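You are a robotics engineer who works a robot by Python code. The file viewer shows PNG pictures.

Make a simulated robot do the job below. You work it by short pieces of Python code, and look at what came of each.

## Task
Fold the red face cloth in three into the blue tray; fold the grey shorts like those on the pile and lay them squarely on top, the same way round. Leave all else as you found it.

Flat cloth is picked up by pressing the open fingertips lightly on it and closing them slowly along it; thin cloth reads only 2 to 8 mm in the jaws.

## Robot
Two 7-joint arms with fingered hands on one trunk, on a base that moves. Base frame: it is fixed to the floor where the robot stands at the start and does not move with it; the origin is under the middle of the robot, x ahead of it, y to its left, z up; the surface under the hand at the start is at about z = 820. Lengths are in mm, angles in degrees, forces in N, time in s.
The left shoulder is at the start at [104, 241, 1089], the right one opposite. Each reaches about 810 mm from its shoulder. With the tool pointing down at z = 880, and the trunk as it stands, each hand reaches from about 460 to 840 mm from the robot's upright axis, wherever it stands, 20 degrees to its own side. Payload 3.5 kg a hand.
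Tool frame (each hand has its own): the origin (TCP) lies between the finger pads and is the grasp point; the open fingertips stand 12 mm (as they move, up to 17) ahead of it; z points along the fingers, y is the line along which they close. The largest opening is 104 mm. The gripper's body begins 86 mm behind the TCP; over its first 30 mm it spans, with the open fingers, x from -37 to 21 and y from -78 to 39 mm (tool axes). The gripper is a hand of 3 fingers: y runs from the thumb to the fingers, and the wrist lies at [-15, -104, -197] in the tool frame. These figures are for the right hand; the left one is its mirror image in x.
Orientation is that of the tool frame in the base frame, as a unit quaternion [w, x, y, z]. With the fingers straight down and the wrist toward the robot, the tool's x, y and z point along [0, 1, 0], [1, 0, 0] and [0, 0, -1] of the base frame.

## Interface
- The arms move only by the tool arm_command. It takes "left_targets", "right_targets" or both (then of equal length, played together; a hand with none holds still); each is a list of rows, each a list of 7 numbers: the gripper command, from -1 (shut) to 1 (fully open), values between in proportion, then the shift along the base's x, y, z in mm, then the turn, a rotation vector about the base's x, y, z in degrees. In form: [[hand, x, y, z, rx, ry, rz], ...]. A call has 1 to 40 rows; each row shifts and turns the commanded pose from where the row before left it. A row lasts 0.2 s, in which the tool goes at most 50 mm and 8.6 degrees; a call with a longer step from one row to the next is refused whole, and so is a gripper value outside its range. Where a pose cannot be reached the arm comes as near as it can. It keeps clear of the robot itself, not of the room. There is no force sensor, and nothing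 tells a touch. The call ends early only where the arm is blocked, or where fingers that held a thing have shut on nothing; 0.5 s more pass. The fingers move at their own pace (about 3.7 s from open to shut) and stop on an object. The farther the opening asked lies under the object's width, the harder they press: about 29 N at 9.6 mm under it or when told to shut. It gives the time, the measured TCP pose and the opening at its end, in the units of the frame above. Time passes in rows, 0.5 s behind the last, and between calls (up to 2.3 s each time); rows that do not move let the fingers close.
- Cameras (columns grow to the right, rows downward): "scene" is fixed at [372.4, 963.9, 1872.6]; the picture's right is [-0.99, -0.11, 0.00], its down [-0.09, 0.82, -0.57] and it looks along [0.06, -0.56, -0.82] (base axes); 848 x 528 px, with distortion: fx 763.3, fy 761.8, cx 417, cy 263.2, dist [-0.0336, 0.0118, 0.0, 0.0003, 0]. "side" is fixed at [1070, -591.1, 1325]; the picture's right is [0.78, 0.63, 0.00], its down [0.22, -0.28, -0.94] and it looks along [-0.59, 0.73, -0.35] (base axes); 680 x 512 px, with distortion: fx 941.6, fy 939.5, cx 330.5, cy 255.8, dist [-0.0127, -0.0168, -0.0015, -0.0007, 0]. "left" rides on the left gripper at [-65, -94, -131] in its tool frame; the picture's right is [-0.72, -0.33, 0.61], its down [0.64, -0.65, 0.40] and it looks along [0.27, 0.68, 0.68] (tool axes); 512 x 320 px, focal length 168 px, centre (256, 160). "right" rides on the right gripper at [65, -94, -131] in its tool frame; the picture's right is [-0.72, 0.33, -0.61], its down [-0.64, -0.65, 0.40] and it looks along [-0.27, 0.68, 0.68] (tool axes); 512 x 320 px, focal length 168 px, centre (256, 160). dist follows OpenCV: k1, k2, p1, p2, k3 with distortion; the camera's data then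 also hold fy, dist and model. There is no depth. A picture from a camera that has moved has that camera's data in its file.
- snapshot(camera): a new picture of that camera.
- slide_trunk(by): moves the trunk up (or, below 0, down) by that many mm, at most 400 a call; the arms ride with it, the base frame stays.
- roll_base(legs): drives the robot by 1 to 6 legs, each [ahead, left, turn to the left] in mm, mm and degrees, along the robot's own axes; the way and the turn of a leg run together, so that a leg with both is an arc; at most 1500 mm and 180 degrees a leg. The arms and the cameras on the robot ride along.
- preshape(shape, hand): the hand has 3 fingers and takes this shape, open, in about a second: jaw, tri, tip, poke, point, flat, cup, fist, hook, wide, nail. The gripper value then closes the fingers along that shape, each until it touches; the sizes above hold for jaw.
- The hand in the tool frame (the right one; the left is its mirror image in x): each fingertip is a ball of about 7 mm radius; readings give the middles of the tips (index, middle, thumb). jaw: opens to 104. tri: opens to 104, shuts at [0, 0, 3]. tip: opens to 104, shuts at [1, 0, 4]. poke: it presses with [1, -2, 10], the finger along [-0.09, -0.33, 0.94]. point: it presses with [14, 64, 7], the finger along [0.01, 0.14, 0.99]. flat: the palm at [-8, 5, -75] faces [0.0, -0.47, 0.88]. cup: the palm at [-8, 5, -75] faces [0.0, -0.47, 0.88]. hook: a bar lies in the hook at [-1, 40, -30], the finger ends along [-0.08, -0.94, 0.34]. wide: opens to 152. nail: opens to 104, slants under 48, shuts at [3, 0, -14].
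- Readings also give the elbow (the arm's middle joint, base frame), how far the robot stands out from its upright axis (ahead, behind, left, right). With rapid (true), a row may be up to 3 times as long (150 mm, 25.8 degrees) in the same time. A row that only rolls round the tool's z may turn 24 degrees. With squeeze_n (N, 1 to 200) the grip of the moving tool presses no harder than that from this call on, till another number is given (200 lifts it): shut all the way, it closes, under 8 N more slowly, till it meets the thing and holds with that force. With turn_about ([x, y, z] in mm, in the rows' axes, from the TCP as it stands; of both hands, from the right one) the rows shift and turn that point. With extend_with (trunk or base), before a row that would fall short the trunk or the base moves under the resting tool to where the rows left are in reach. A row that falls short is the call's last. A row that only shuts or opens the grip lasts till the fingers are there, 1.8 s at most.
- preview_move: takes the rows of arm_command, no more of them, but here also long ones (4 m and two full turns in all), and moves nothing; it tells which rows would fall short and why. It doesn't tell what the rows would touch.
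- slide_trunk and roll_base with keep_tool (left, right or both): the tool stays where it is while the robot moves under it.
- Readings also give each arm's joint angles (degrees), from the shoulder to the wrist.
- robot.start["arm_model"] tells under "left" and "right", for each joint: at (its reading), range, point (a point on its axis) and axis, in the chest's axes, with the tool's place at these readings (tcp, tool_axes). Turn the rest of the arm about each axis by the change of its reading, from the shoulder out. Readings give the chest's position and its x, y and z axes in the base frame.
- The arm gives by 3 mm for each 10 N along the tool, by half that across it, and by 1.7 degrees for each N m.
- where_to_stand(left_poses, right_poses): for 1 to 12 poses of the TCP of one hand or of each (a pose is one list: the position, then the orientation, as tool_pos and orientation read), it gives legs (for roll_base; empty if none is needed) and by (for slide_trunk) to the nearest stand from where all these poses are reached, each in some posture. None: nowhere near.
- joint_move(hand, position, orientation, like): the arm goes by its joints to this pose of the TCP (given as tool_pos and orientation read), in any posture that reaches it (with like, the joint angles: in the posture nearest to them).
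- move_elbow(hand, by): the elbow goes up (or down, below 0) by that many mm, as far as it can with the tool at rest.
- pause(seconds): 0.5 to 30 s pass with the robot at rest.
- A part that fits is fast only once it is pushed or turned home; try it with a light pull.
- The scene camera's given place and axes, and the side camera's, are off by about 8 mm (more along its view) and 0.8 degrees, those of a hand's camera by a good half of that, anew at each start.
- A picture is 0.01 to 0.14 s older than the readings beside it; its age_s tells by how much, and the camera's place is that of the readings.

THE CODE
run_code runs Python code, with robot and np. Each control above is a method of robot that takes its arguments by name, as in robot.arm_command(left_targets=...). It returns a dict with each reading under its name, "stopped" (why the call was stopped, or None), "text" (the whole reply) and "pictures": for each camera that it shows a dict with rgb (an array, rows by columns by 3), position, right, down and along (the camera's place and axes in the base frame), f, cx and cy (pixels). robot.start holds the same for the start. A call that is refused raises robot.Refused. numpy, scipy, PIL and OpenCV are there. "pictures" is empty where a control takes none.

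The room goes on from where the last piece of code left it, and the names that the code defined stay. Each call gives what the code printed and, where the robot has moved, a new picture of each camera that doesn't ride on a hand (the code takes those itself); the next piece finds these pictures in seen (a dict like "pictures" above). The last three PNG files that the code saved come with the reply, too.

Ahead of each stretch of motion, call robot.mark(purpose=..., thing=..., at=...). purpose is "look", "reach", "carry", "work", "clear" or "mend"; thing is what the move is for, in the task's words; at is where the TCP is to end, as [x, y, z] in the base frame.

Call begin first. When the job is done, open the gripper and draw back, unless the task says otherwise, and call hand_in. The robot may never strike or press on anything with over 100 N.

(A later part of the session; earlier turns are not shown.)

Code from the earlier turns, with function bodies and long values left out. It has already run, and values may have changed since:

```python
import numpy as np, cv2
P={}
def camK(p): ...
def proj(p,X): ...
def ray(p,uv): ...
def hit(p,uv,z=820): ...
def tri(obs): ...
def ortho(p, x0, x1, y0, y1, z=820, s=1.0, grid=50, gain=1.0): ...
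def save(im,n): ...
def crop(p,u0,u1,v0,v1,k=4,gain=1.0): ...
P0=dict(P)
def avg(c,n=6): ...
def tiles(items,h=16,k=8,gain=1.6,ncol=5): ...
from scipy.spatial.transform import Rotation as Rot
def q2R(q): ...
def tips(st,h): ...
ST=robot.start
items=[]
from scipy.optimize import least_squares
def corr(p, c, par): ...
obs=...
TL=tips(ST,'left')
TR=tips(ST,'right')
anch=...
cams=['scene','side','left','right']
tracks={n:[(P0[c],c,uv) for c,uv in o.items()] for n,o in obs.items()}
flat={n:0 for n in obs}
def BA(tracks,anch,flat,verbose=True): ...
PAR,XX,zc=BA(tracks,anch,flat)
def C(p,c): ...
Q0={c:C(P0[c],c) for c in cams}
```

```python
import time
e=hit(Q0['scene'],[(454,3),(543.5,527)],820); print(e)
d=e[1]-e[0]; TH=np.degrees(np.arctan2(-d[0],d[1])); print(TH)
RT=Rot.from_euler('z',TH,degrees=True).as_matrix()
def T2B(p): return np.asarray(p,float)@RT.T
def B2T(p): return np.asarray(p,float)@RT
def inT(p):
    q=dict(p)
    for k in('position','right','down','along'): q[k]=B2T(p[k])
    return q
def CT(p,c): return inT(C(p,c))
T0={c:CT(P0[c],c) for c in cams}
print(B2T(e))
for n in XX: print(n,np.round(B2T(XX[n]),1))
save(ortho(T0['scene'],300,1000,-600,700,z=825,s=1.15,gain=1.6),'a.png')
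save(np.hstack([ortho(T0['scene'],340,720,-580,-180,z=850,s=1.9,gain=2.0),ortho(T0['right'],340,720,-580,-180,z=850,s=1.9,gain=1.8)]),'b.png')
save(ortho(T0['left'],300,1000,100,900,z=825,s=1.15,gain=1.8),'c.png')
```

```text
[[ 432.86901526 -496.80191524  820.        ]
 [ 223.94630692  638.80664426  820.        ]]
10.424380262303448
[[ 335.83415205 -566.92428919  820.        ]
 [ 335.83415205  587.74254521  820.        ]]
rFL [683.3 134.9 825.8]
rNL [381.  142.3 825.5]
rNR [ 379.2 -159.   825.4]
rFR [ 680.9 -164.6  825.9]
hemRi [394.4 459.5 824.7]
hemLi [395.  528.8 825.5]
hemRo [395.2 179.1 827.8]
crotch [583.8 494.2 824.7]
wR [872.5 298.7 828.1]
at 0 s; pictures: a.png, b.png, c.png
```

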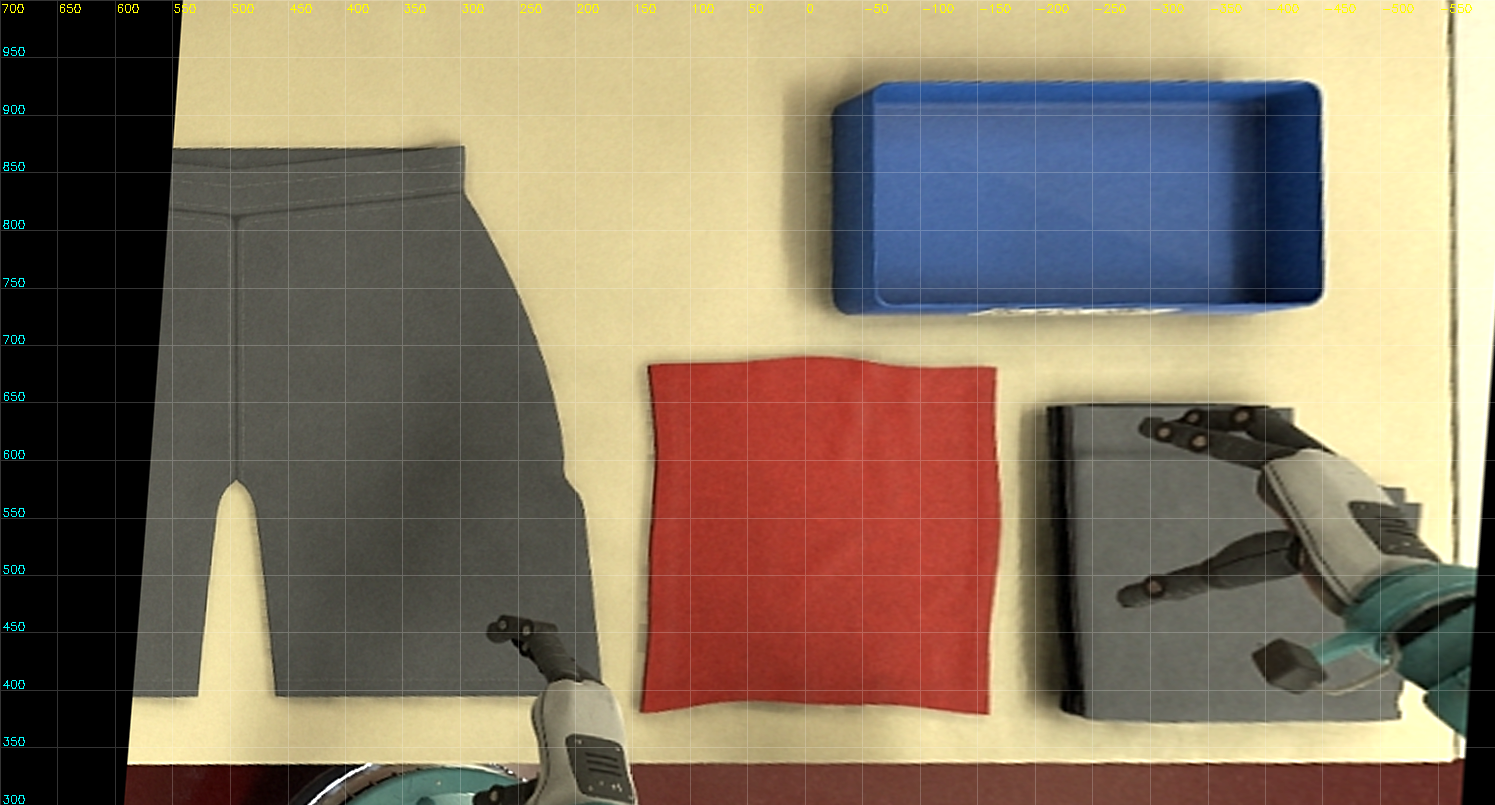

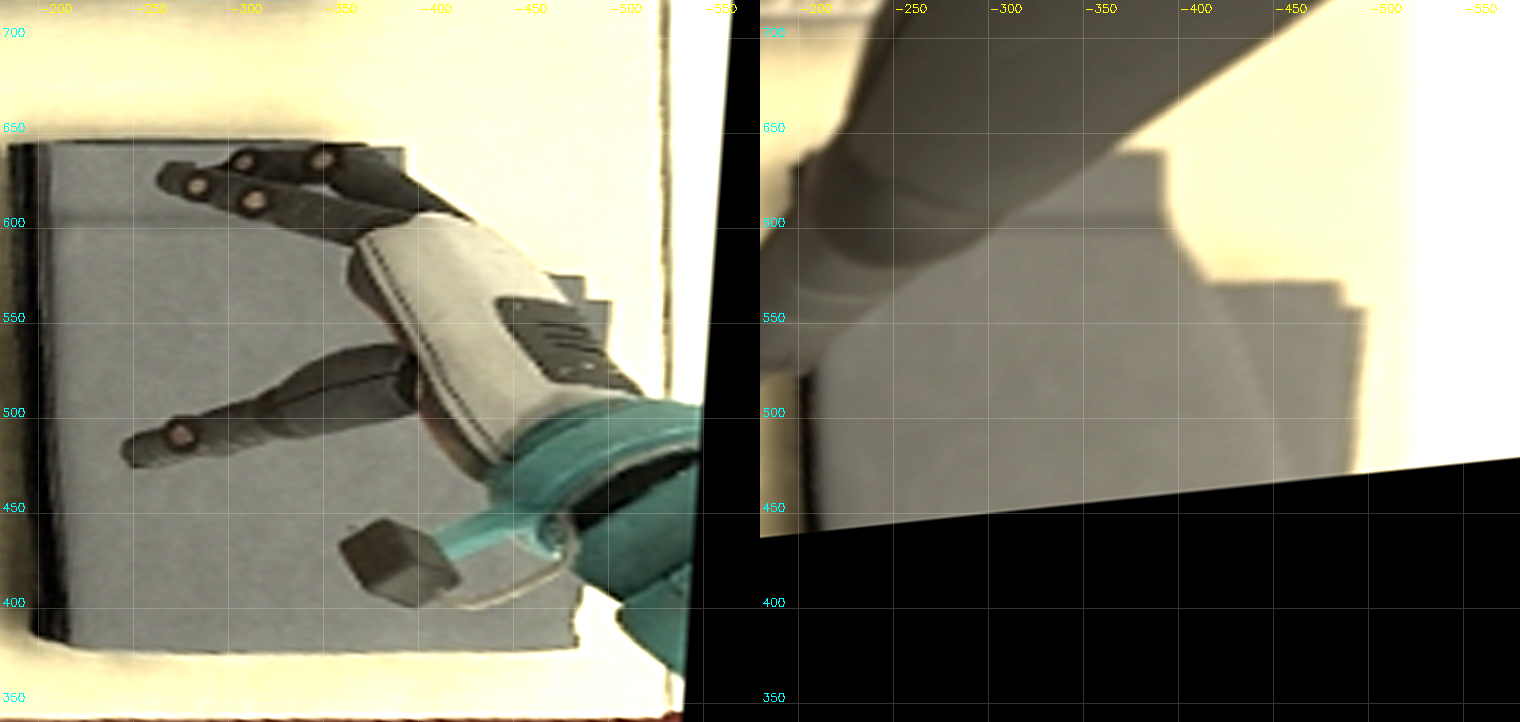

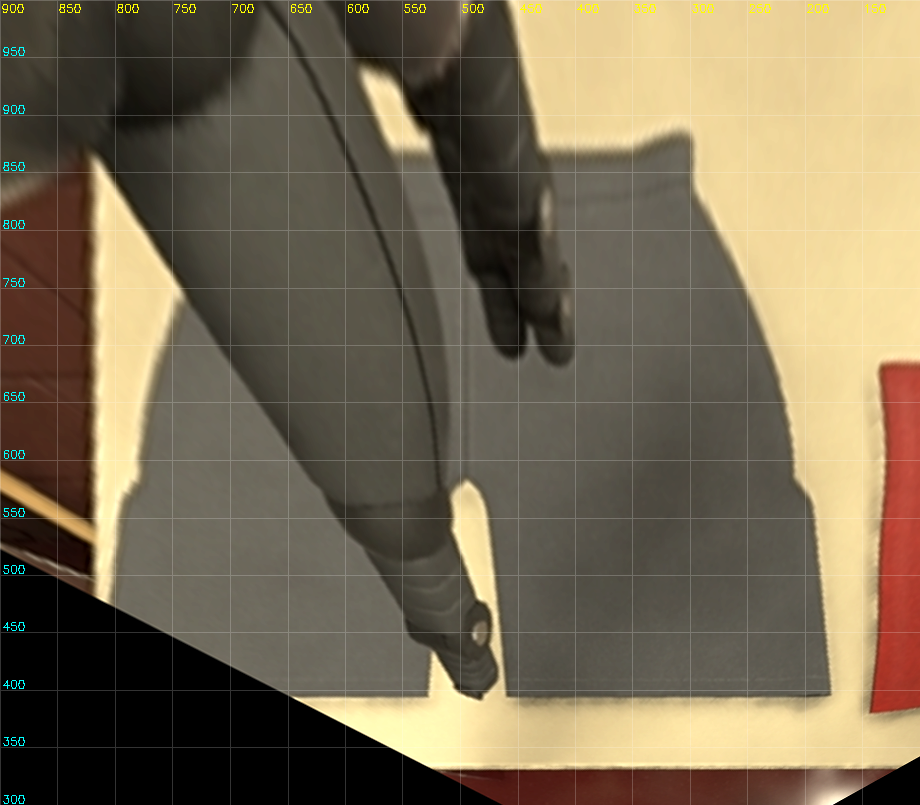

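```python
ims=[]
for z in (865,875,885):
    ims.append(np.vstack([ortho(T0['scene'],680,960,-420,40,z=z,s=1.1,gain=1.6),ortho(T0['side'],680,960,-420,40,z=z,s=1.1,gain=1.4),ortho(T0['right'],680,960,-420,40,z=z,s=1.1,gain=1.4)]))
save(np.hstack(ims),'a.png')
save(crop(P0['side'],270,680,180,400,k=3.6,gain=1.6),'b.png')
AM=robot.start['arm_model']
def fk(h,q,full=False):
    m=AM[h];R=np.eye(3);t=np.zeros(3);pts=[];ax=[]
    for i in range(7):
        a=np.array(m['axis'][i]);a=a/np.linalg.norm(a);p=np.array(m['point'][i])
        pts.append(R@p+t);ax.append(R@a)
        Ri=Rot.from_rotvec(a*np.radians(q[i]-m['at'][i])).as_matrix()
        t=R@(p-Ri@p)+t;R=R@Ri
    A=np.array(m['tool_axes']).T;U,_,Vt=np.linalg.svd(A);A=U@Vt
    if full: return R@np.array(m['tcp'])+t,R@A,np.array(pts),np.array(ax)
    return R@np.array(m['tcp'])+t,R@A
for h in('left','right'):
    x,R,pts,ax=fk(h,AM[h]['at'],True)
    print(h,np.round((pts-x)@R),np.linalg.norm(np.diff(pts,axis=0),axis=1).round())
R0=np.array([[0,1,0],[1,0,0],[0,0,-1.]])
def ori(yaw=0,tilt=0,roll=0):
    # table frame; tilt>0: fingers point away from the wrist side (forward)
    return Rot.from_euler('z',yaw,degrees=True).as_matrix()@Rot.from_euler('y',-tilt,degrees=True).as_matrix()@Rot.from_euler('x',roll,degrees=True).as_matrix()@R0
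def R2q(R):
    q=Rot.from_matrix(R).as_quat();return [q[3],q[0],q[1],q[2]]
def pose(p,R): return [float(a) for a in list(T2B(p))+R2q(RT@R)]
print(ori(0,30)[:,2])
r=robot.where_to_stand(left_poses=[pose([481,115,835],ori()),pose([581,115,835],ori()),pose([470,115,840],ori(0,35))],right_poses=[pose([481,-135,835],ori()),pose([581,-135,835],ori()),pose([470,-135,840],ori(0,35))]);print(r['text'])
r=robot.where_to_stand(left_poses=[pose([860,-75,950],ori(0,10)),pose([795,-75,845],ori(0,25))],right_poses=[pose([860,-325,950],ori(0,10)),pose([795,-325,845],ori(0,25))]);print(r['text'])
```

```text
left [[-279. -226.  -57.]
 [-212. -226.  -57.]
 [-128. -253.  -36.]
 [  78. -298.   -5.]
 [  76. -232.  -72.]
 [  15. -105. -197.]
 [  15.  -71. -153.]] [ 67.  90. 213.  94. 189.  55.]
right [[-216. -449.  -46.]
 [-283. -449.  -46.]
 [-291. -362.  -69.]
 [-281. -158. -130.]
 [-199. -122. -156.]
 [ -15. -104. -197.]
 [ -15.  -71. -153.]] [ 67.  91. 213.  94. 189.  55.]
[ 0.5        0.        -0.8660254]
legs: [[0.0, 75.0, 0.0]]
by: 0.0
legs: [[225.0, 0.0, 0.0]]
by: 100.0
at 0 s; pictures: scene, side, a.png, b.png
```

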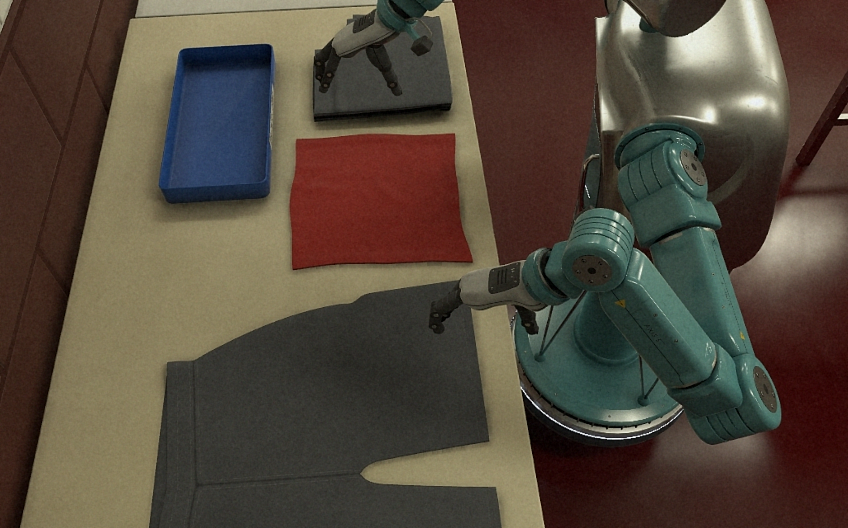

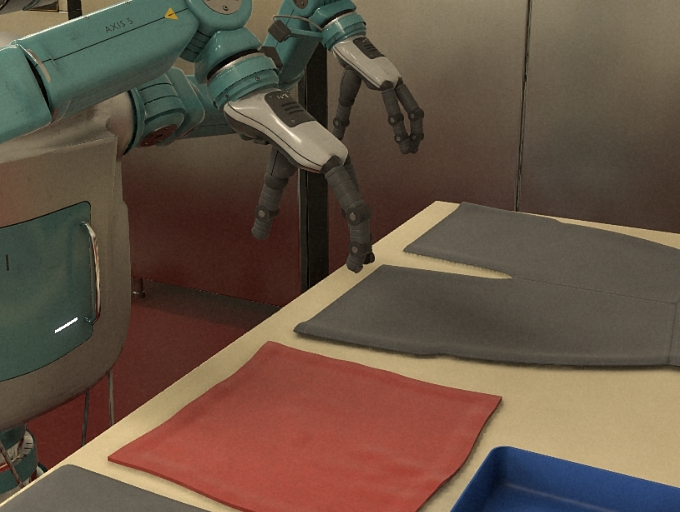

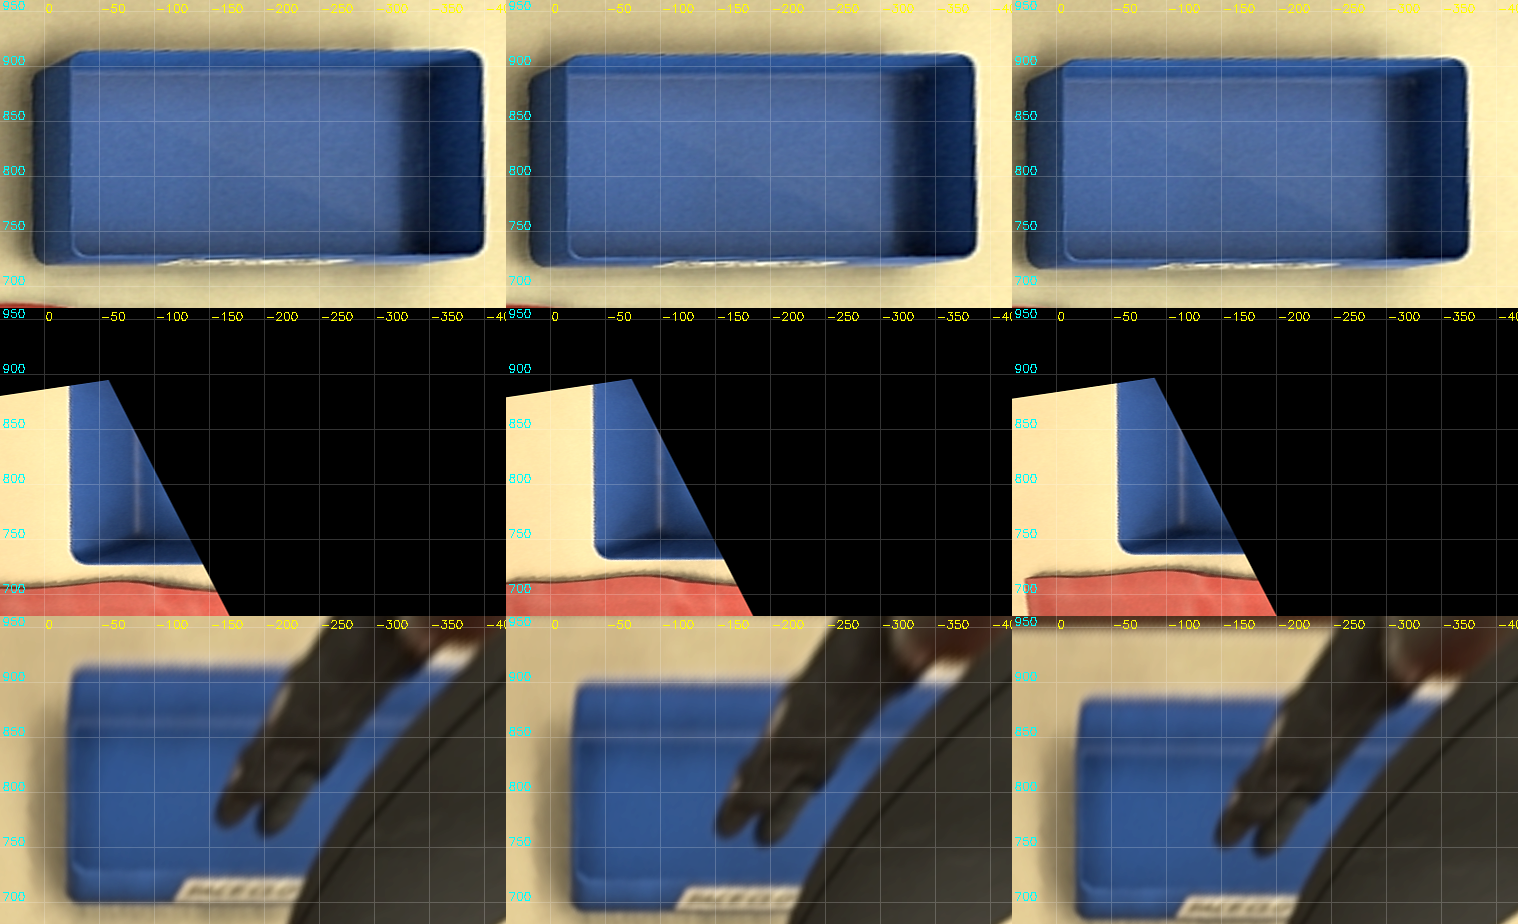

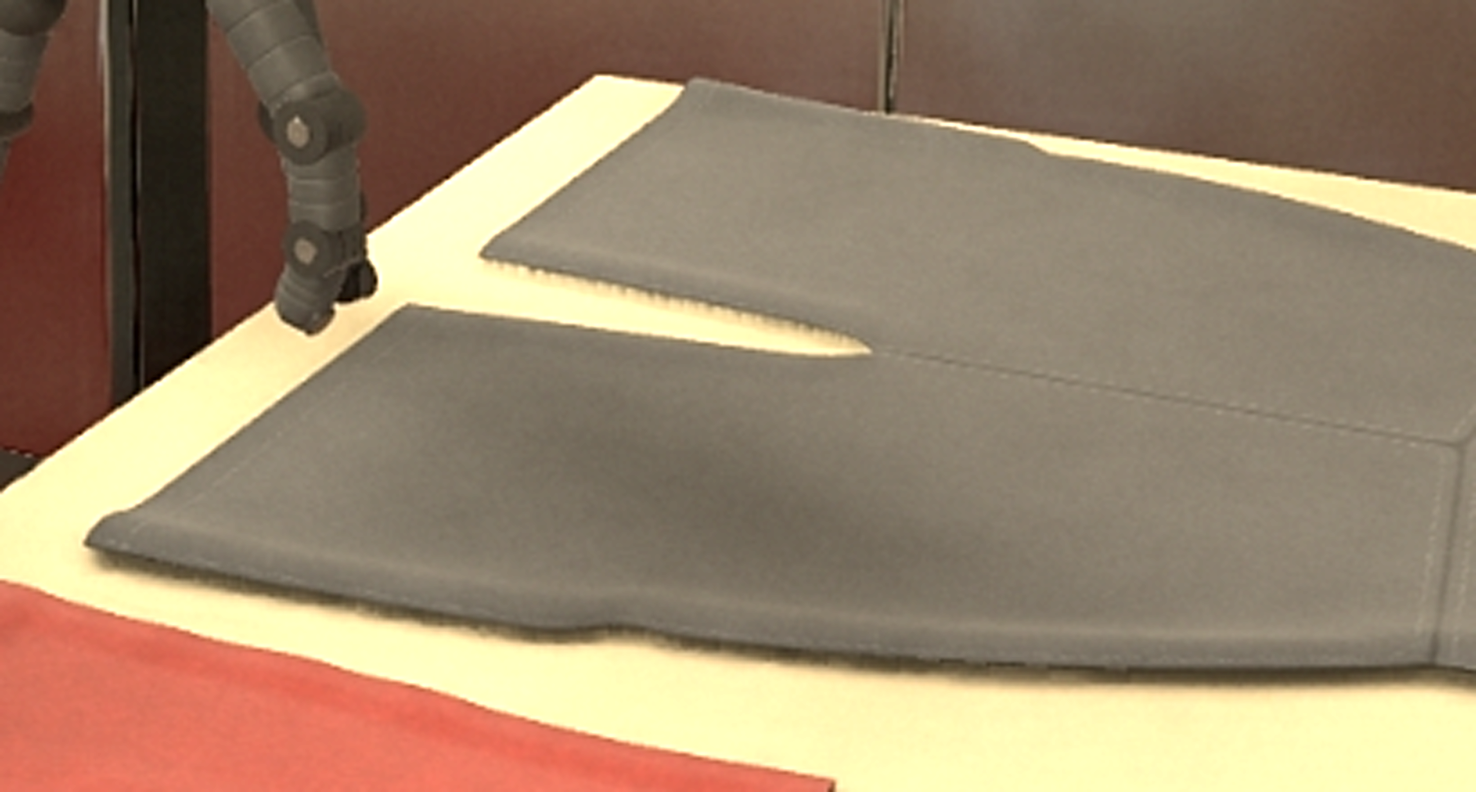

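```python
def chest(st): 
    A=np.array(st['chest axes']).T;U,_,Vt=np.linalg.svd(A)
    return np.array(st['chest position'],float),U@Vt
def rodr(a,t):
    K=np.array([[0,-a[2],a[1]],[a[2],0,-a[0]],[-a[1],a[0],0]]);return np.eye(3)+np.sin(t)*K+(1-np.cos(t))*K@K
_M={}
for h in('left','right'):
    m=AM[h];A=np.array(m['tool_axes']).T;U,_,Vt=np.linalg.svd(A)
    _M[h]=(np.array(m['axis'])/np.linalg.norm(m['axis'],axis=1,keepdims=True),np.array(m['point']),np.array(m['at']),np.array(m['tcp']),U@Vt,np.array(m['range']))
def fk(h,q):
    a,p,at,tcp,A,_=_M[h];R=np.eye(3);t=np.zeros(3);pts=np.zeros((7,3));ax=np.zeros((7,3))
    for i in range(7):
        pts[i]=R@p[i]+t;ax[i]=R@a[i];Ri=rodr(a[i],np.radians(q[i]-at[i]));t=R@(p[i]-Ri@p[i])+t;R=R@Ri
    return R@tcp+t,R@A,pts,ax
def ik(h,x,R,q0,it=80,mar=3):
    rg=_M[h][5];lo=rg[:,0]+mar;hi=rg[:,1]-mar;q=np.clip(np.array(q0,float),lo,hi)
    for k in range(it):
        xx,RR,pts,ax=fk(h,q)
        e=np.r_[x-xx,200*cv2.Rodrigues(R@RR.T)[0].ravel()]
        if np.linalg.norm(e)<0.5: break
        J=np.vstack([np.cross(ax,xx-pts).T,200*ax.T])
        w=np.ones(7)
        for _ in range(3):
            Jw=J*w;dq=np.degrees(Jw.T@np.linalg.solve(Jw@Jw.T+400*np.eye(6),e))
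            bad=((q<=lo+1e-6)&(dq<0))|((q>=hi-1e-6)&(dq>0))
            if not bad.any(): break
            w[bad]=0
        dq*=min(1,15/max(np.abs(dq).max(),1e-9));q=np.clip(q+dq,lo,hi)
    return q,np.linalg.norm(e),pts
cp,cR=chest(ST)
seeds={'left':[[20,40,-30,90,-30,-60,-30],[60,60,70,90,-60,-90,-60],[90,20,70,80,-60,-90,-70],AM['left']['at']],'right':[[20,40,30,90,30,-60,30],[60,60,-70,90,60,-90,60],AM['right']['at']]}
def reach(h,x,R,cp=cp,cR=cR):
    best=None
    for s0 in seeds[h]:
        q,e,pts=ik(h,cR.T@(np.array(x,float)-cp),cR.T@R,s0)
        if best is None or e<best[1]: best=(q,e,pts)
        if e<1: break
    return best
for yaw,tilt in((0,0),(0,30),(30,0),(60,0),(90,0)):
    print('right hand yaw',yaw,'tilt',tilt)
    ys=range(100,-551,-75)
    print('    ',' '.join(f'{y:4d}' for y in ys))
    for x in range(850,300,-50):
        print(x,' ',' '.join('   #' if reach('right',[x,y,838],ori(yaw,tilt))[1]<1.5 else '   .' for y in ys))
```

```text
right hand yaw 0 tilt 0
      100   25  -50 -125 -200 -275 -350 -425 -500
850      .    .    .    .    .    .    .    .    .
800      .    .    .    .    .    .    .    .    .
750      .    .    #    #    #    #    #    #    .
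700      .    #    #    #    #    #    #    #    #
650      #    #    #    #    #    #    #    #    #
600      #    #    #    #    #    #    #    #    #
550      #    #    #    #    #    #    #    #    #
500      #    #    #    #    #    #    #    #    #
450      #    #    #    #    #    #    #    #    #
400      #    #    #    .    .    .    .    #    #
350      #    #    .    .    .    .    .    #    #
right hand yaw 0 tilt 30
      100   25  -50 -125 -200 -275 -350 -425 -500
850      .    .    .    #    #    #    .    .    .
800      .    #    #    #    #    #    #    #    .
750      #    #    #    #    #    #    #    #    #
700      #    #    #    #    #    #    #    #    #
650      #    #    #    #    #    #    #    #    #
600      #    #    #    #    #    #    #    #    #
550      #    #    #    #    #    #    #    #    #
500      #    #    #    #    #    #    #    #    #
450      #    #    #    .    .    .    .    #    #
400      #    #    .    .    .    .    .    #    #
350      #    #    .    .    .    .    .    .    #
right hand yaw 30 tilt 0
      100   25  -50 -125 -200 -275 -350 -425 -500
850      .    .    .    .    .    .    .    .    .
800      .    .    .    .    .    .    .    .    .
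750      .    .    #    #    #    #    .    .    .
700      .    #    #    #    #    #    #    #    .
650      #    #    #    #    #    #    #    #    #
600      #    #    #    #    #    #    #    #    #
550      #    #    #    #    #    #    #    #    #
500      #    #    #    #    #    #    #    #    #
450      #    #    #    #    #    #    #    #    #
400      #    #    #    .    .    .    #    #    #
350      #    #    .    .    .    .    .    #    #
right hand yaw 60 tilt 0
      100   25  -50 -125 -200 -275 -350 -425 -500
850      .    .    .    .    .    .    .    .    .
800      .    .    .    .    .    .    .    .    .
750      .    .    .    .    .    .    .    .    .
700      .    #    #    #    #    #    .    .    .
650      #    #    #    #    #    #    #    #    .
600      #    #    #    #    #    #    #    #    #
550      #    #    #    #    #    #    #    #    #
500      #    #    #    #    #    #    #    #    #
450      #    #    #    #    #    #    #    #    #
400      #    #    #    #    #    #    #    #    #
350      #    #    .    .    .    #    #    #    #
right hand yaw 90 tilt 0
      100   25  -50 -125 -200 -275 -350 -425 -500
850      .    .    .    .    .    .    .    .    .
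800      .    .    .    .    .    .    .    .    .
750      .    .    .    .    .    .    .    .    .
700      .    .    .    .    .    .    .    .    .
650      .    .    #    #    #    #    .    .    .
600      #    #    #    #    #    #    #    .    .
550      #    #    #    #    #    #    #    #    .
500      #    #    #    #    #    #    #    #    #
450      #    #    #    #    #    #    #    #    #
400      #    #    #    #    #    #    #    #    #
350      #    #    #    #    #    #    #    #    #
at 0 s; pictures: none, as the robot has not moved
```

```python
def cur(st,h): return B2T(st[h+'_tool_pos']), RT.T@q2R(st[h+'_orientation'])
def row(g,p0,Ra,p1,Rb):
    return [float(g)]+[float(a) for a in T2B(np.array(p1,float)-p0)]+[float(a) for a in T2B(np.degrees(Rot.from_matrix(Rb@Ra.T).as_rotvec()))]
def prev(L=None,R=None,st=None):
    st=st or ST;kw={}
    for h,W in(('left',L),('right',R)):
        if W is None: continue
        p,Rr=cur(st,h);rows=[]
        for (p1,R1) in W: rows.append(row(1,p,Rr,p1,R1));p,Rr=np.array(p1,float),R1
        kw[h+'_targets']=rows
    r=robot.preview_move(**kw);return r
for u in (780,830,880,930):
    print(u,prev(R=[([u,-325,850],ori(0,0))])['text'],'\n')
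print(prev(L=[([481,115,900],ori()),([481,115,835],ori()),([581,115,935],ori()),([490,115,840],ori(0,35))],R=[([481,-135,900],ori()),([481,-135,835],ori()),([581,-135,935],ori()),([490,-135,840],ori(0,35))])['text'])
for uv in [(597,20),(597,100),(590,150),(584,190)]: print(uv,[np.round(hit(Q0['scene'],[uv],z)[0]) for z in (800,900,1000,1100)])
for uv in [(128,210),(130,300),(122,360),(100,400)]:
    Cc,D=ray(Q0['side'],[uv]);print(uv,[np.round(Cc+D[0]*(y-Cc[1])/D[0,1]) for y in (0,100,150)])
```

```text
780 right hand would fall short: row 1 (row 1: the arm is stretched; short by 62.0 mm and 1.0 degrees; the last pose is in reach with the trunk moved by -100.0 mm; with extend_with the robot looks for a place from which the rows are in reach)
right fingertips at the last pose, as now bent (base frame): [[882.0, -162.0, 847.0], [886.0, -179.0, 846.0], [768.0, -189.0, 848.0]] 

830 right hand would fall short: row 1 (row 1: the arm is stretched; short by 129.0 mm and 3.0 degrees; no clear posture reaches the last pose from here; it does with the base 100.0 mm ahead and 0.0 to the left and the trunk moved by -150.0; with extend_with the robot looks for a place from which the rows are in reach)
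right fingertips at the last pose, as now bent (base frame): [[931.0, -153.0, 847.0], [935.0, -170.0, 846.0], [817.0, -180.0, 848.0]] 

880 right hand would fall short: row 1 (row 1: the arm is stretched; short by 191.0 mm and 4.0 degrees; no clear posture reaches the last pose from here; it does with the base 200.0 mm ahead and 0.0 to the left; with extend_with the robot looks for a place from which the rows are in reach)
right fingertips at the last pose, as now bent (base frame): [[980.0, -144.0, 847.0], [984.0, -161.0, 846.0], [866.0, -171.0, 848.0]] 

930 right hand would fall short: row 1 (row 1: the arm is stretched; short by 250.0 mm and 5.0 degrees; no clear posture reaches the last pose from here; it does with the base 200.0 mm ahead and 0.0 to the left and the trunk moved by -150.0; with extend_with the robot looks for a place from which the rows are in reach)
right fingertips at the last pose, as now bent (base frame): [[1029.0, -135.0, 847.0], [1034.0, -152.0, 846.0], [916.0, -162.0, 848.0]] 

left hand would fall short: row 1, 2, 3, 4 (row 1: joint 4 at its end (1 is at the shoulder); short by 211.0 mm and 7.0 degrees; the last pose is in reach with the trunk moved by 50.0 mm; with extend_with the robot looks for a place from which the rows are in reach)
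left fingertips at the last pose, as now bent (base frame): [[511.0, 205.0, 871.0], [509.0, 222.0, 870.0], [415.0, 193.0, 805.0]]
right fingertips at the last pose, as now bent (base frame): [[554.0, -29.0, 871.0], [558.0, -46.0, 871.0], [460.0, -53.0, 805.0]]
(597, 20) [array([ 111., -501.,  800.]), array([ 136., -365.,  900.]), array([ 160., -230., 1000.]), array([ 184.,  -94., 1100.])]
(597, 100) [array([ 120., -239.,  800.]), array([ 144., -128.,  900.]), array([ 167.,  -17., 1000.]), array([ 191.,   94., 1100.])]
(590, 150) [array([138., -97., 800.]), array([160.,   1., 900.]), array([ 182.,   99., 1000.]), array([ 204.,  197., 1100.])]
(584, 190) [array([152.,   7., 800.]), array([173.,  95., 900.]), array([ 193.,  183., 1000.]), array([ 214.,  271., 1100.])]
(128, 210) [array([ 355.,    0., 1048.]), array([ 233.,  100., 1000.]), array([172., 150., 977.])]
(130, 300) [array([346.,   0., 948.]), array([223., 100., 884.]), array([161., 150., 852.])]
(122, 360) [array([325.,   0., 873.]), array([198., 100., 795.]), array([134., 150., 756.])]
(100, 400) [array([280.,   0., 809.]), array([145., 100., 720.]), array([ 78., 150., 676.])]
at 0 s; pictures: scene, side
```

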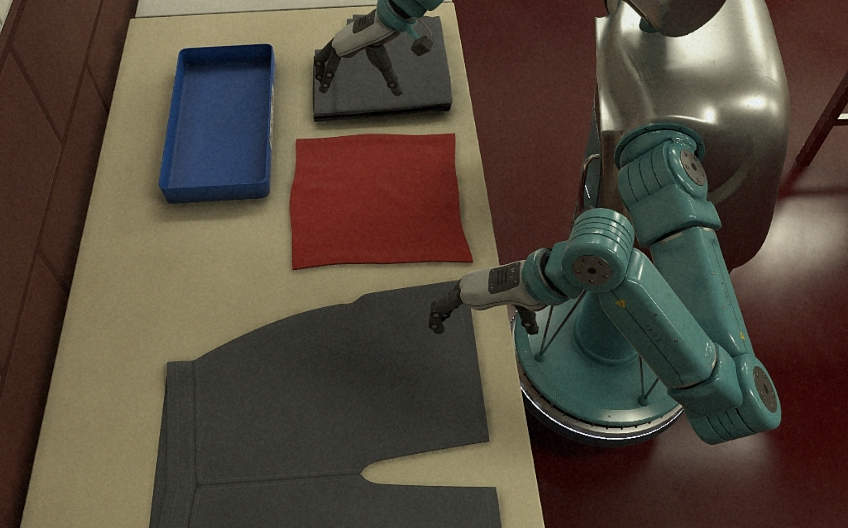

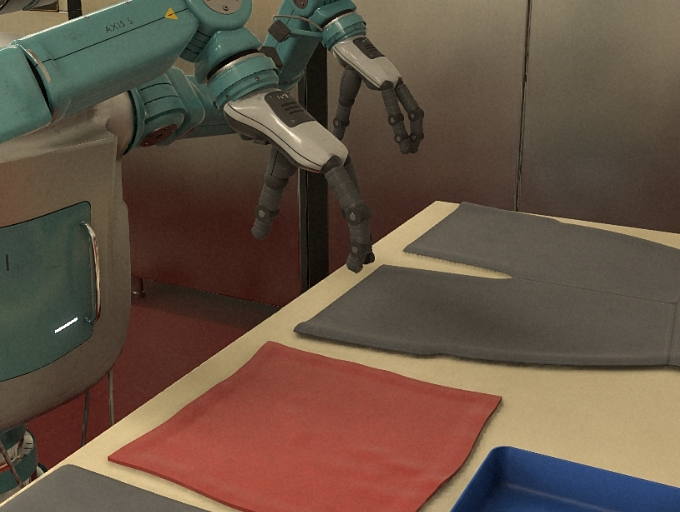

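```python
print('stool foot',hit(Q0['scene'],[(803,165)],0))
def baseT(st):
    x,y,h=st['robot x, y, heading'];p=B2T([x,y,0]);return np.array([p[0],p[1],h-TH])
def leg(b0,b1):
    d=np.array(b1[:2],float)-b0[:2];h=np.radians(b0[2]);t=np.radians(b1[2]-b0[2])
    d=np.array([[np.cos(h),np.sin(h)],[-np.sin(h),np.cos(h)]])@d
    if abs(t)>1e-4:
        V=np.array([[np.sin(t),-(1-np.cos(t))],[1-np.cos(t),np.sin(t)]])/t;d=np.linalg.solve(V,d)
    return [float(d[0]),float(d[1]),float(np.degrees(t))]
def show(st):
    print('t',st['time'],'stopped',st['stopped'],'base',np.round(baseT(st),1),'chest',st['chest position'],'pitch',round(float(np.degrees(np.arcsin(-st['chest axes'][0][2]))),1))
    for h in('left','right'):
        p,R=cur(st,h);e=Rot.from_matrix(R@R0.T).as_euler('ZYX',degrees=True)
        print(' ',h,np.round(p,1),'yaw/tilt/roll',np.round([e[0],-e[1],e[2]],1),'w',st[h+'_gripper_width'],'q',st[h+'_joint angles'],'elb',np.round(B2T(st[h+'_elbow'])),'\n     tips',st[h+'_fingertips'],'tipz',np.round(tips(st,h)[:,2],1))
robot.mark(purpose='reach',thing='red face cloth',at=[float(a) for a in T2B([480,107,840])])
ST=robot.roll_base(legs=[leg(baseT(ST),[-70,-15,0])])
show(ST)
print(prev(L=[([480,107,900],ori()),([480,107,835],ori()),([565,107,915],ori(0,10)),([475,107,840],ori(0,40))],R=[([480,-137,900],ori()),([480,-137,835],ori()),([565,-137,915],ori(0,10)),([475,-137,840],ori(0,40))])['text'])
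```

```text
stool foot [[-7.47185500e+02 -8.93681349e+02 -2.27373675e-13]]
t 1.4 stopped None base [-67.9 -12.4  -0.1] chest [16.1, -11.6, 1094.1] pitch 13.5
  left [ 259.2  437.8 1032.7] yaw/tilt/roll [-0.   0.2 -0. ] w 103.8 q [-38.0, 67.6, 97.7, 131.1, 95.6, -97.1, 19.0] elb [ -38.  515. 1037.] 
     tips [[-5.3, 58.0, 3.6], [10.6, 59.0, 4.3], [0.5, -58.8, 1.9]] tipz [1029.3 1028.6 1030.6]
  right [ 481.7   28.9 1044.1] yaw/tilt/roll [0.1 0.  0.2] w 103.8 q [118.6, 5.0, -79.2, 86.5, 67.5, -96.8, 78.1] elb [ 325. -253. 1173.] 
     tips [[6.6, 58.2, 2.3], [-11.0, 58.3, 3.6], [0.1, -58.6, 1.6]] tipz [1041.8 1040.5 1042.5]
left hand would fall short: row 4 (row 4: joint 1, 2 at its end (1 is at the shoulder); short by 45.0 mm and 11.0 degrees; another posture of the arm reaches the last pose; with extend_with the robot looks for a place from which the rows are in reach)
left fingertips at the last pose, as now bent (base frame): [[495.0, 194.0, 875.0], [493.0, 211.0, 875.0], [405.0, 183.0, 800.0]]
right fingertips at the last pose, as now bent (base frame): [[537.0, -34.0, 875.0], [541.0, -51.0, 875.0], [449.0, -57.0, 800.0]]
at 1 s; pictures: scene, side
```

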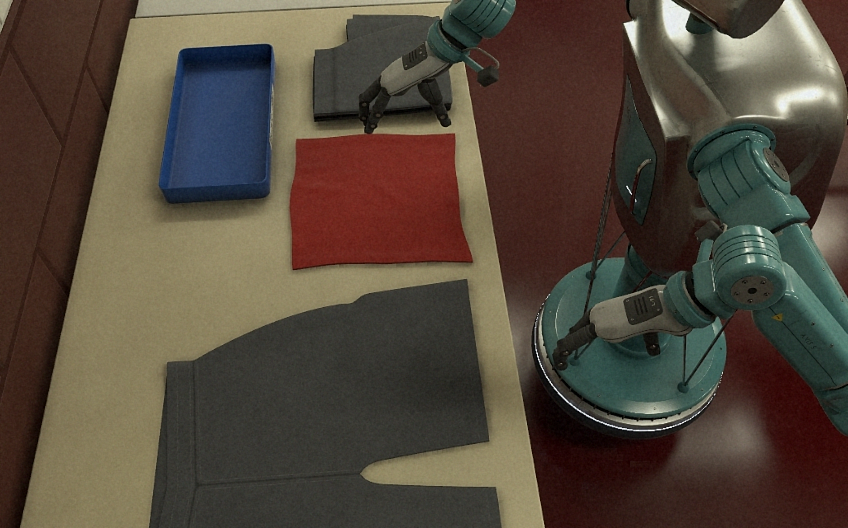

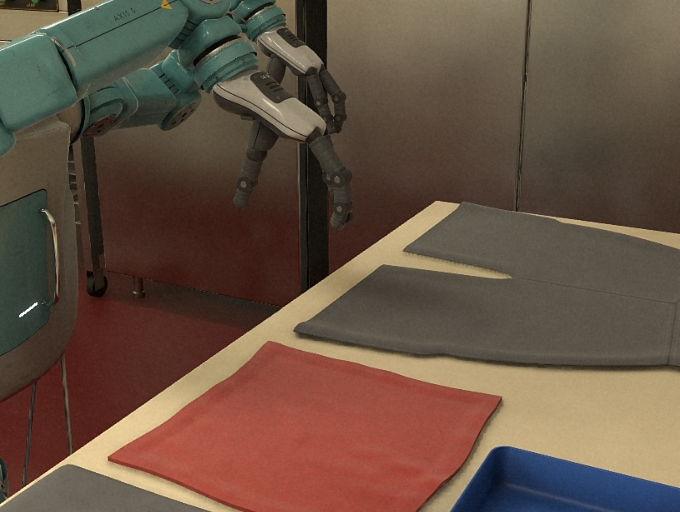

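```python
def look(cs=('scene','side','left','right'),n=4):
    global P,T
    P={c:avg(c,n) for c in cs};T={c:CT(P[c],c) for c in cs};return T
look();P1=P;T1=T;ST1=ST
save(np.hstack([ortho(T['scene'],340,720,-580,-180,z=850,s=1.9,gain=2.0),ortho(T['right'],340,720,-580,-180,z=850,s=1.9,gain=1.8)]),'b.png')
save(crop(P['scene'],300,470,0,135,k=7,gain=2.6),'a.png')
def chestT(st):
    p,R=chest(st);return B2T(p),RT.T@R
def allik(h,x,R,st=None,n=40,ch=None):
    cp,cR=ch or chestT(st or ST);rg=_M[h][5];rs=np.random.RandomState(0);out=[]
    for i in range(n):
        q,e,pts=ik(h,cR.T@(np.array(x,float)-cp),cR.T@R,rs.uniform(rg[:,0],rg[:,1]))
        if e<1: out.append((q,cp+cR@pts[3],np.min(np.minimum(q-rg[:,0],rg[:,1]-q))))
    out.sort(key=lambda a:a[1][2]);return out
for x,R in (([480,107,838],ori()),([475,107,840],ori(0,40))):
    print(x)
    for q,el,m in allik('left',x,R): print(np.round(q),np.round(el),round(m))
```

```text
[480, 107, 838]
[  40.   -7.  -16.  115.  -10. -106.   12.] [191. 183. 834.] 9
[  41.   -4.  -18.  115.   -7. -106.   15.] [195. 198. 835.] 9
[  37.  -19.   -7.  115.  -21. -102.   -2.] [174. 125. 841.] 4
[  37.  -20.   -7.  115.  -21. -102.   -2.] [173. 121. 842.] 3
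[  55.   21.  -41.  115.   19. -103.   46.] [239. 316. 886.] 12
[  55.   21.  -41.  115. -161.  103. -133.] [240. 317. 887.] 3
[  57.   24.  -44.  115. -158.  102. -130.] [245. 328. 898.] 6
[  60.   26.  -47.  115. -156.  101. -127.] [249. 337. 908.] 8
[  60.   26.  -48.  115.   24. -101.   53.] [250. 338. 909.] 14
[  61.   27.  -49.  115.   25. -100.   54.] [251. 342. 914.] 15
[  62.   27.  -50.  115. -154.  100. -125.] [253. 344. 917.] 10
[ 63.  28. -53. 115.  28. -98.  57.] [256. 350. 925.] 17
[  84.   37.  -78.  115. -140.   87. -105.] [ 280.  384. 1010.] 24
[ 107.   36. -105.  115. -131.   73.  -91.] [ 293.  382. 1097.] 29
[ 137.   18. -143.  115. -124.   45.  -67.] [ 290.  301. 1233.] 4
[ 138.   17. -144.  115.   56.  -44.  114.] [ 289.  297. 1236.] 3
[475, 107, 840]
[ 11.   1. -24. 128. -29. -53.  24.] [ 44. 219. 787.] 16
[ 12.   4. -26. 128. -30. -55.  28.] [ 52. 235. 787.] 16
[   9.   -2.  -22.  128.  152.   51. -160.] [ 38. 203. 787.] 12
[  16.   12.  -31.  128.  148.   60. -143.] [ 72. 273. 793.] 16
[  5. -17. -14. 128. -21. -44.  -1.] [ 16. 131. 802.] 6
[  4. -20. -12. 128. -19. -43.  -5.] [ 14. 117. 807.] 3
[  4. -20. -12. 128. -19. -43.  -5.] [ 14. 117. 807.] 3
[  4. -20. -12. 128. -19. -43.  -5.] [ 14. 117. 807.] 3
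[  4. -20. -12. 128. -19. -43.  -5.] [ 14. 117. 807.] 3
[ 36.  31. -54. 128. -30. -75.  64.] [150. 364. 846.] 16
[  42.   35.  -61.  128.  151.   78. -110.] [170. 378. 866.] 13
[  44.   36.  -63.  128.  151.   79. -108.] [176. 381. 871.] 13
[  51.   38.  -72.  128.  153.   82. -102.] [196. 391. 894.] 11
[ 52.  38. -72. 128. -27. -82.  78.] [198. 392. 896.] 16
[  53.   38.  -73.  128.  154.   83. -101.] [200. 392. 899.] 10
at 1 s; pictures: b.png, a.png
```

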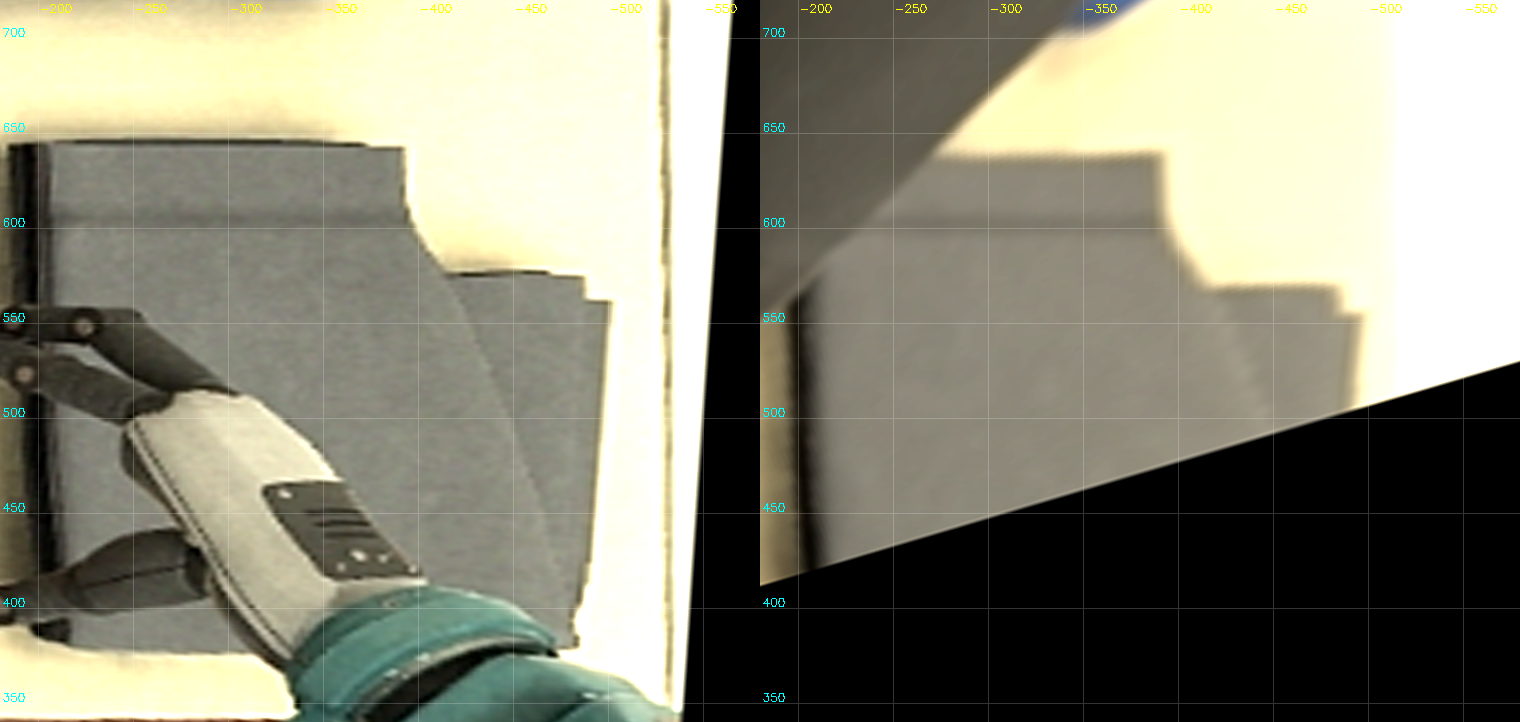

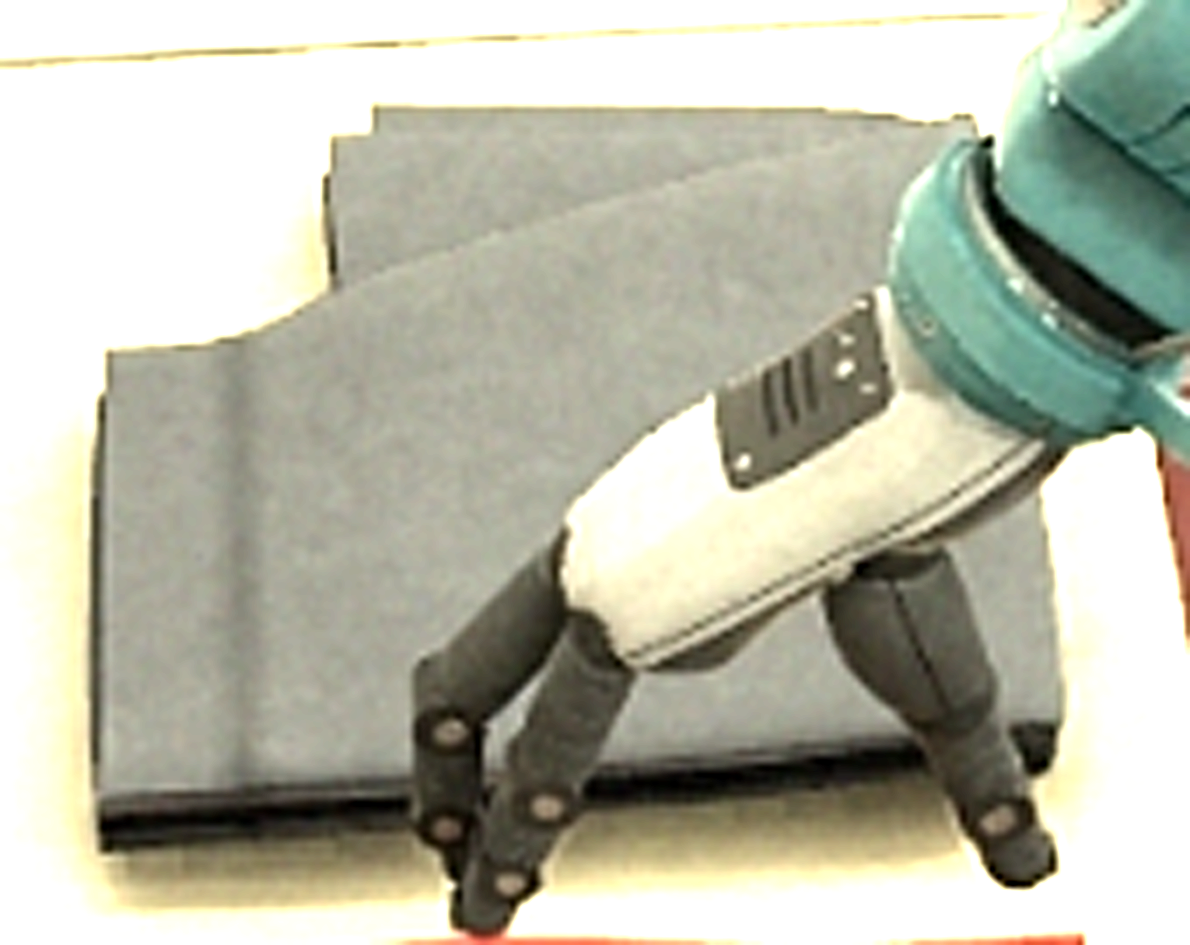

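```python
from scipy.interpolate import PchipInterpolator, CubicSpline
def eul(R):
    e=Rot.from_matrix(R@R0.T).as_euler('ZYX',degrees=True);return np.array([e[0],-e[1],e[2]])
def gval(w): return float(np.clip(w/52.0-1,-1,1))
CMD={}
def sync(st,keepg=True):
    for h in('left','right'):
        p,R=cur(st,h);g=CMD[h][6] if (keepg and h in CMD) else 104.
        CMD[h]=np.r_[p,eul(R),g]
sync(ST)
def plan(L=None,R=None,v=35.,w=7.,n=None,ease=True,start=None):
    # waypoints [u,v,z,yaw,tilt,roll,opening] in the table frame; both hands share the timing
    W={h:np.vstack([(start or CMD)[h],np.array(x,float)]) for h,x in(('left',L),('right',R)) if x is not None}
    seg=0
    for h,a in W.items():
        d=np.diff(a,axis=0)
        seg=np.maximum(seg,np.maximum(np.maximum(np.linalg.norm(d[:,:3],axis=1)/v,np.linalg.norm(d[:,3:6],axis=1)/w),np.abs(d[:,6])/5.5))
    seg=np.maximum(seg,0.3);t=np.r_[0,np.cumsum(seg)]
    N=n or max(1,int(np.ceil(t[-1]+(1.0 if ease else 0))))
    while True:
        wt=np.ones(N)
        if ease and N>=4: wt[0]=0.6;wt[-1]=0.45;wt[-2]=0.85
        s=np.r_[0,np.cumsum(wt)]/wt.sum()*t[-1]
        out={h:PchipInterpolator(t,a,axis=0)(s) for h,a in W.items()}
        rows=torows(out)
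        if all(np.linalg.norm(r[1:4])<49.5 and np.linalg.norm(r[4:])<8.5 for x in rows.values() for r in x): return out
        N+=1
def torows(out):
    return {h+'_targets':[row(gval(b[6]),a[:3],ori(*a[3:6]),b[:3],ori(*b[3:6])) for a,b in zip(S[:-1],S[1:])] for h,S in out.items()}
def cat(*outs):
    return {h:np.vstack([outs[0][h]]+[o[h][1:] for o in outs[1:]]) for h in outs[0]}
def ends(out): return {**CMD,**{h:S[-1] for h,S in out.items()}}
def pv(out):
    r=robot.preview_move(**torows(out));print(len(next(iter(out.values())))-1,'rows:',r['text'][:900])
def go(out,**kw):
    global ST
    ST=robot.arm_command(**torows(out),**kw)
    for h,S in out.items(): CMD[h]=S[-1].copy()
    show(ST)
    for h in out: print('  err',h,np.round(cur(ST,h)[0]-CMD[h][:3],1))
    return ST
a=plan(L=[[430,200,960,0,0,0,70],[480,107,870,0,0,0,60]],R=[[480,-90,960,0,0,0,70],[480,-137,870,0,0,0,60]],v=42)
b=plan(L=[[480,107,838,0,0,0,60]],R=[[480,-137,838,0,0,0,60]],start=ends(a))
c=plan(L=[[565,107,915,0,10,0,60],[475,107,840,0,40,0,60]],R=[[565,-137,915,0,10,0,60],[475,-137,840,0,40,0,60]],start=ends(b))
pv(a);pv(cat(a,b,c))
```

```text
12 rows: every row is in reach
left fingertips at the last pose, as now bent (base frame): [[511.0, 197.0, 867.0], [509.0, 214.0, 866.0], [395.0, 182.0, 868.0]]
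right fingertips at the last pose, as now bent (base frame): [[553.0, -31.0, 867.0], [557.0, -48.0, 866.0], [439.0, -58.0, 868.0]]
23 rows: left hand would fall short: row 22, 23 (row 22: joint 1, 2 at its end (1 is at the shoulder); short by 29.0 mm and 5.0 degrees; another posture of the arm reaches the last pose; with extend_with the robot looks for a place from which the rows are in reach)
left fingertips at the last pose, as now bent (base frame): [[495.0, 194.0, 875.0], [493.0, 211.0, 875.0], [405.0, 183.0, 800.0]]
right fingertips at the last pose, as now bent (base frame): [[537.0, -34.0, 875.0], [541.0, -51.0, 875.0], [449.0, -57.0, 800.0]]
at 1 s; pictures: scene, side
```

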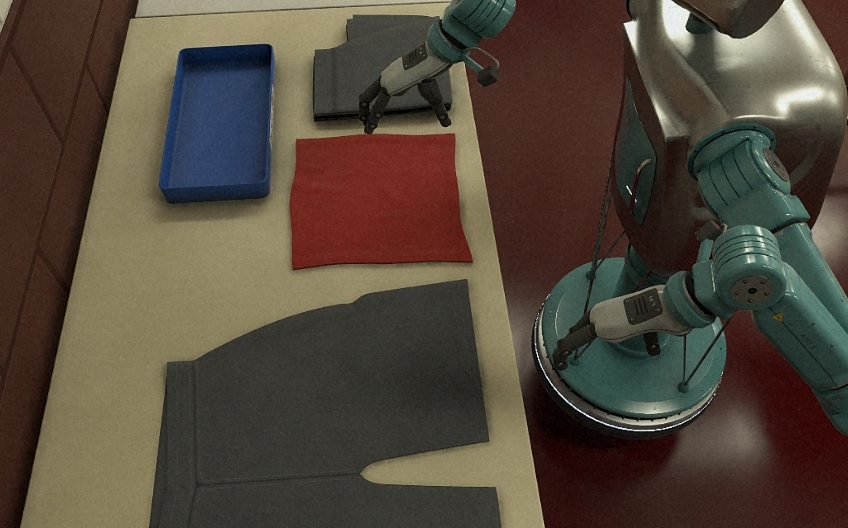

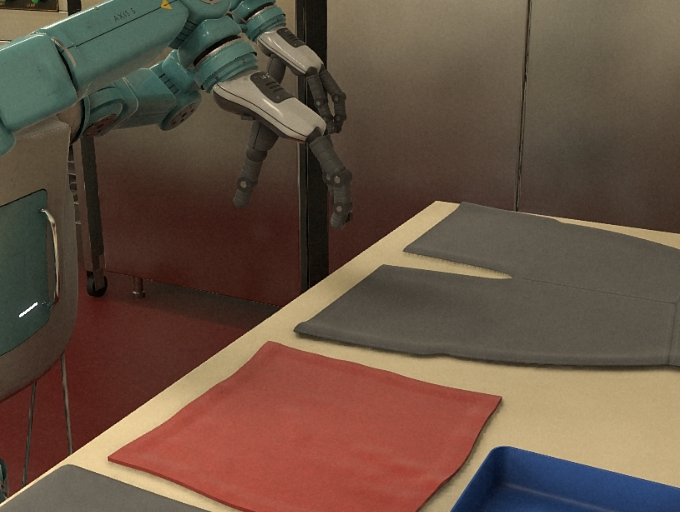

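```python
cp,cR=chestT(ST)
q1,e,pts=ik('left',cR.T@(np.array([480,107,900.])-cp),cR.T@ori(),[80,36,-72,115,38,-90,70]);print(np.round(q1),e,np.round(cp+cR@pts[3]))
q0=np.array(ST['left_joint angles'])
for s in np.linspace(0,1,11):
    x,R,pts,ax=fk('left',q0+(q1-q0)*s);print(round(s,1),np.round(cp+cR@x),np.round(eul(cR@R)),'elbow',np.round(cp+cR@pts[3]),'wrist',np.round(cp+cR@pts[5]))
```

```text
[ 86.  35. -67. 116.  46. -96.  69.] 0.08573838655146586 [ 287.  376. 1020.]
0.0 [ 259.  438. 1033.] [-0.  0. -0.] elbow [ -39.  516. 1037.] wrist [ 154.  453. 1230.]
0.1 [274. 439. 999.] [ 6. -2. -8.] elbow [ -30.  510. 1005.] wrist [ 171.  470. 1196.]
0.2 [296. 428. 965.] [ 10.  -4. -15.] elbow [-11. 503. 974.] wrist [ 196.  476. 1160.]
0.3 [323. 402. 935.] [ 11.  -7. -20.] elbow [ 16. 493. 946.] wrist [ 229.  468. 1127.]
0.4 [355. 363. 913.] [ 10. -10. -24.] elbow [ 52. 480. 926.] wrist [ 266.  444. 1102.]
0.5 [386. 315. 898.] [  8. -12. -26.] elbow [ 93. 466. 914.] wrist [ 305.  406. 1086.]
0.6 [413. 261. 892.] [  6. -13. -26.] elbow [138. 449. 913.] wrist [ 340.  354. 1082.]
0.7 [435. 208. 892.] [  3. -12. -23.] elbow [183. 432. 924.] wrist [ 365.  295. 1086.]
0.8 [451. 161. 894.] [  1. -10. -17.] elbow [224. 413. 946.] wrist [ 378.  232. 1093.]
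0.9 [464. 126. 896.] [ 0. -6. -9.] elbow [260. 394. 979.] wrist [ 380.  172. 1099.]
1.0 [480. 107. 900.] [-0.  0. -0.] elbow [ 287.  376. 1020.] wrist [ 375.  122. 1097.]
at 1 s; pictures: none, as the robot has not moved
```

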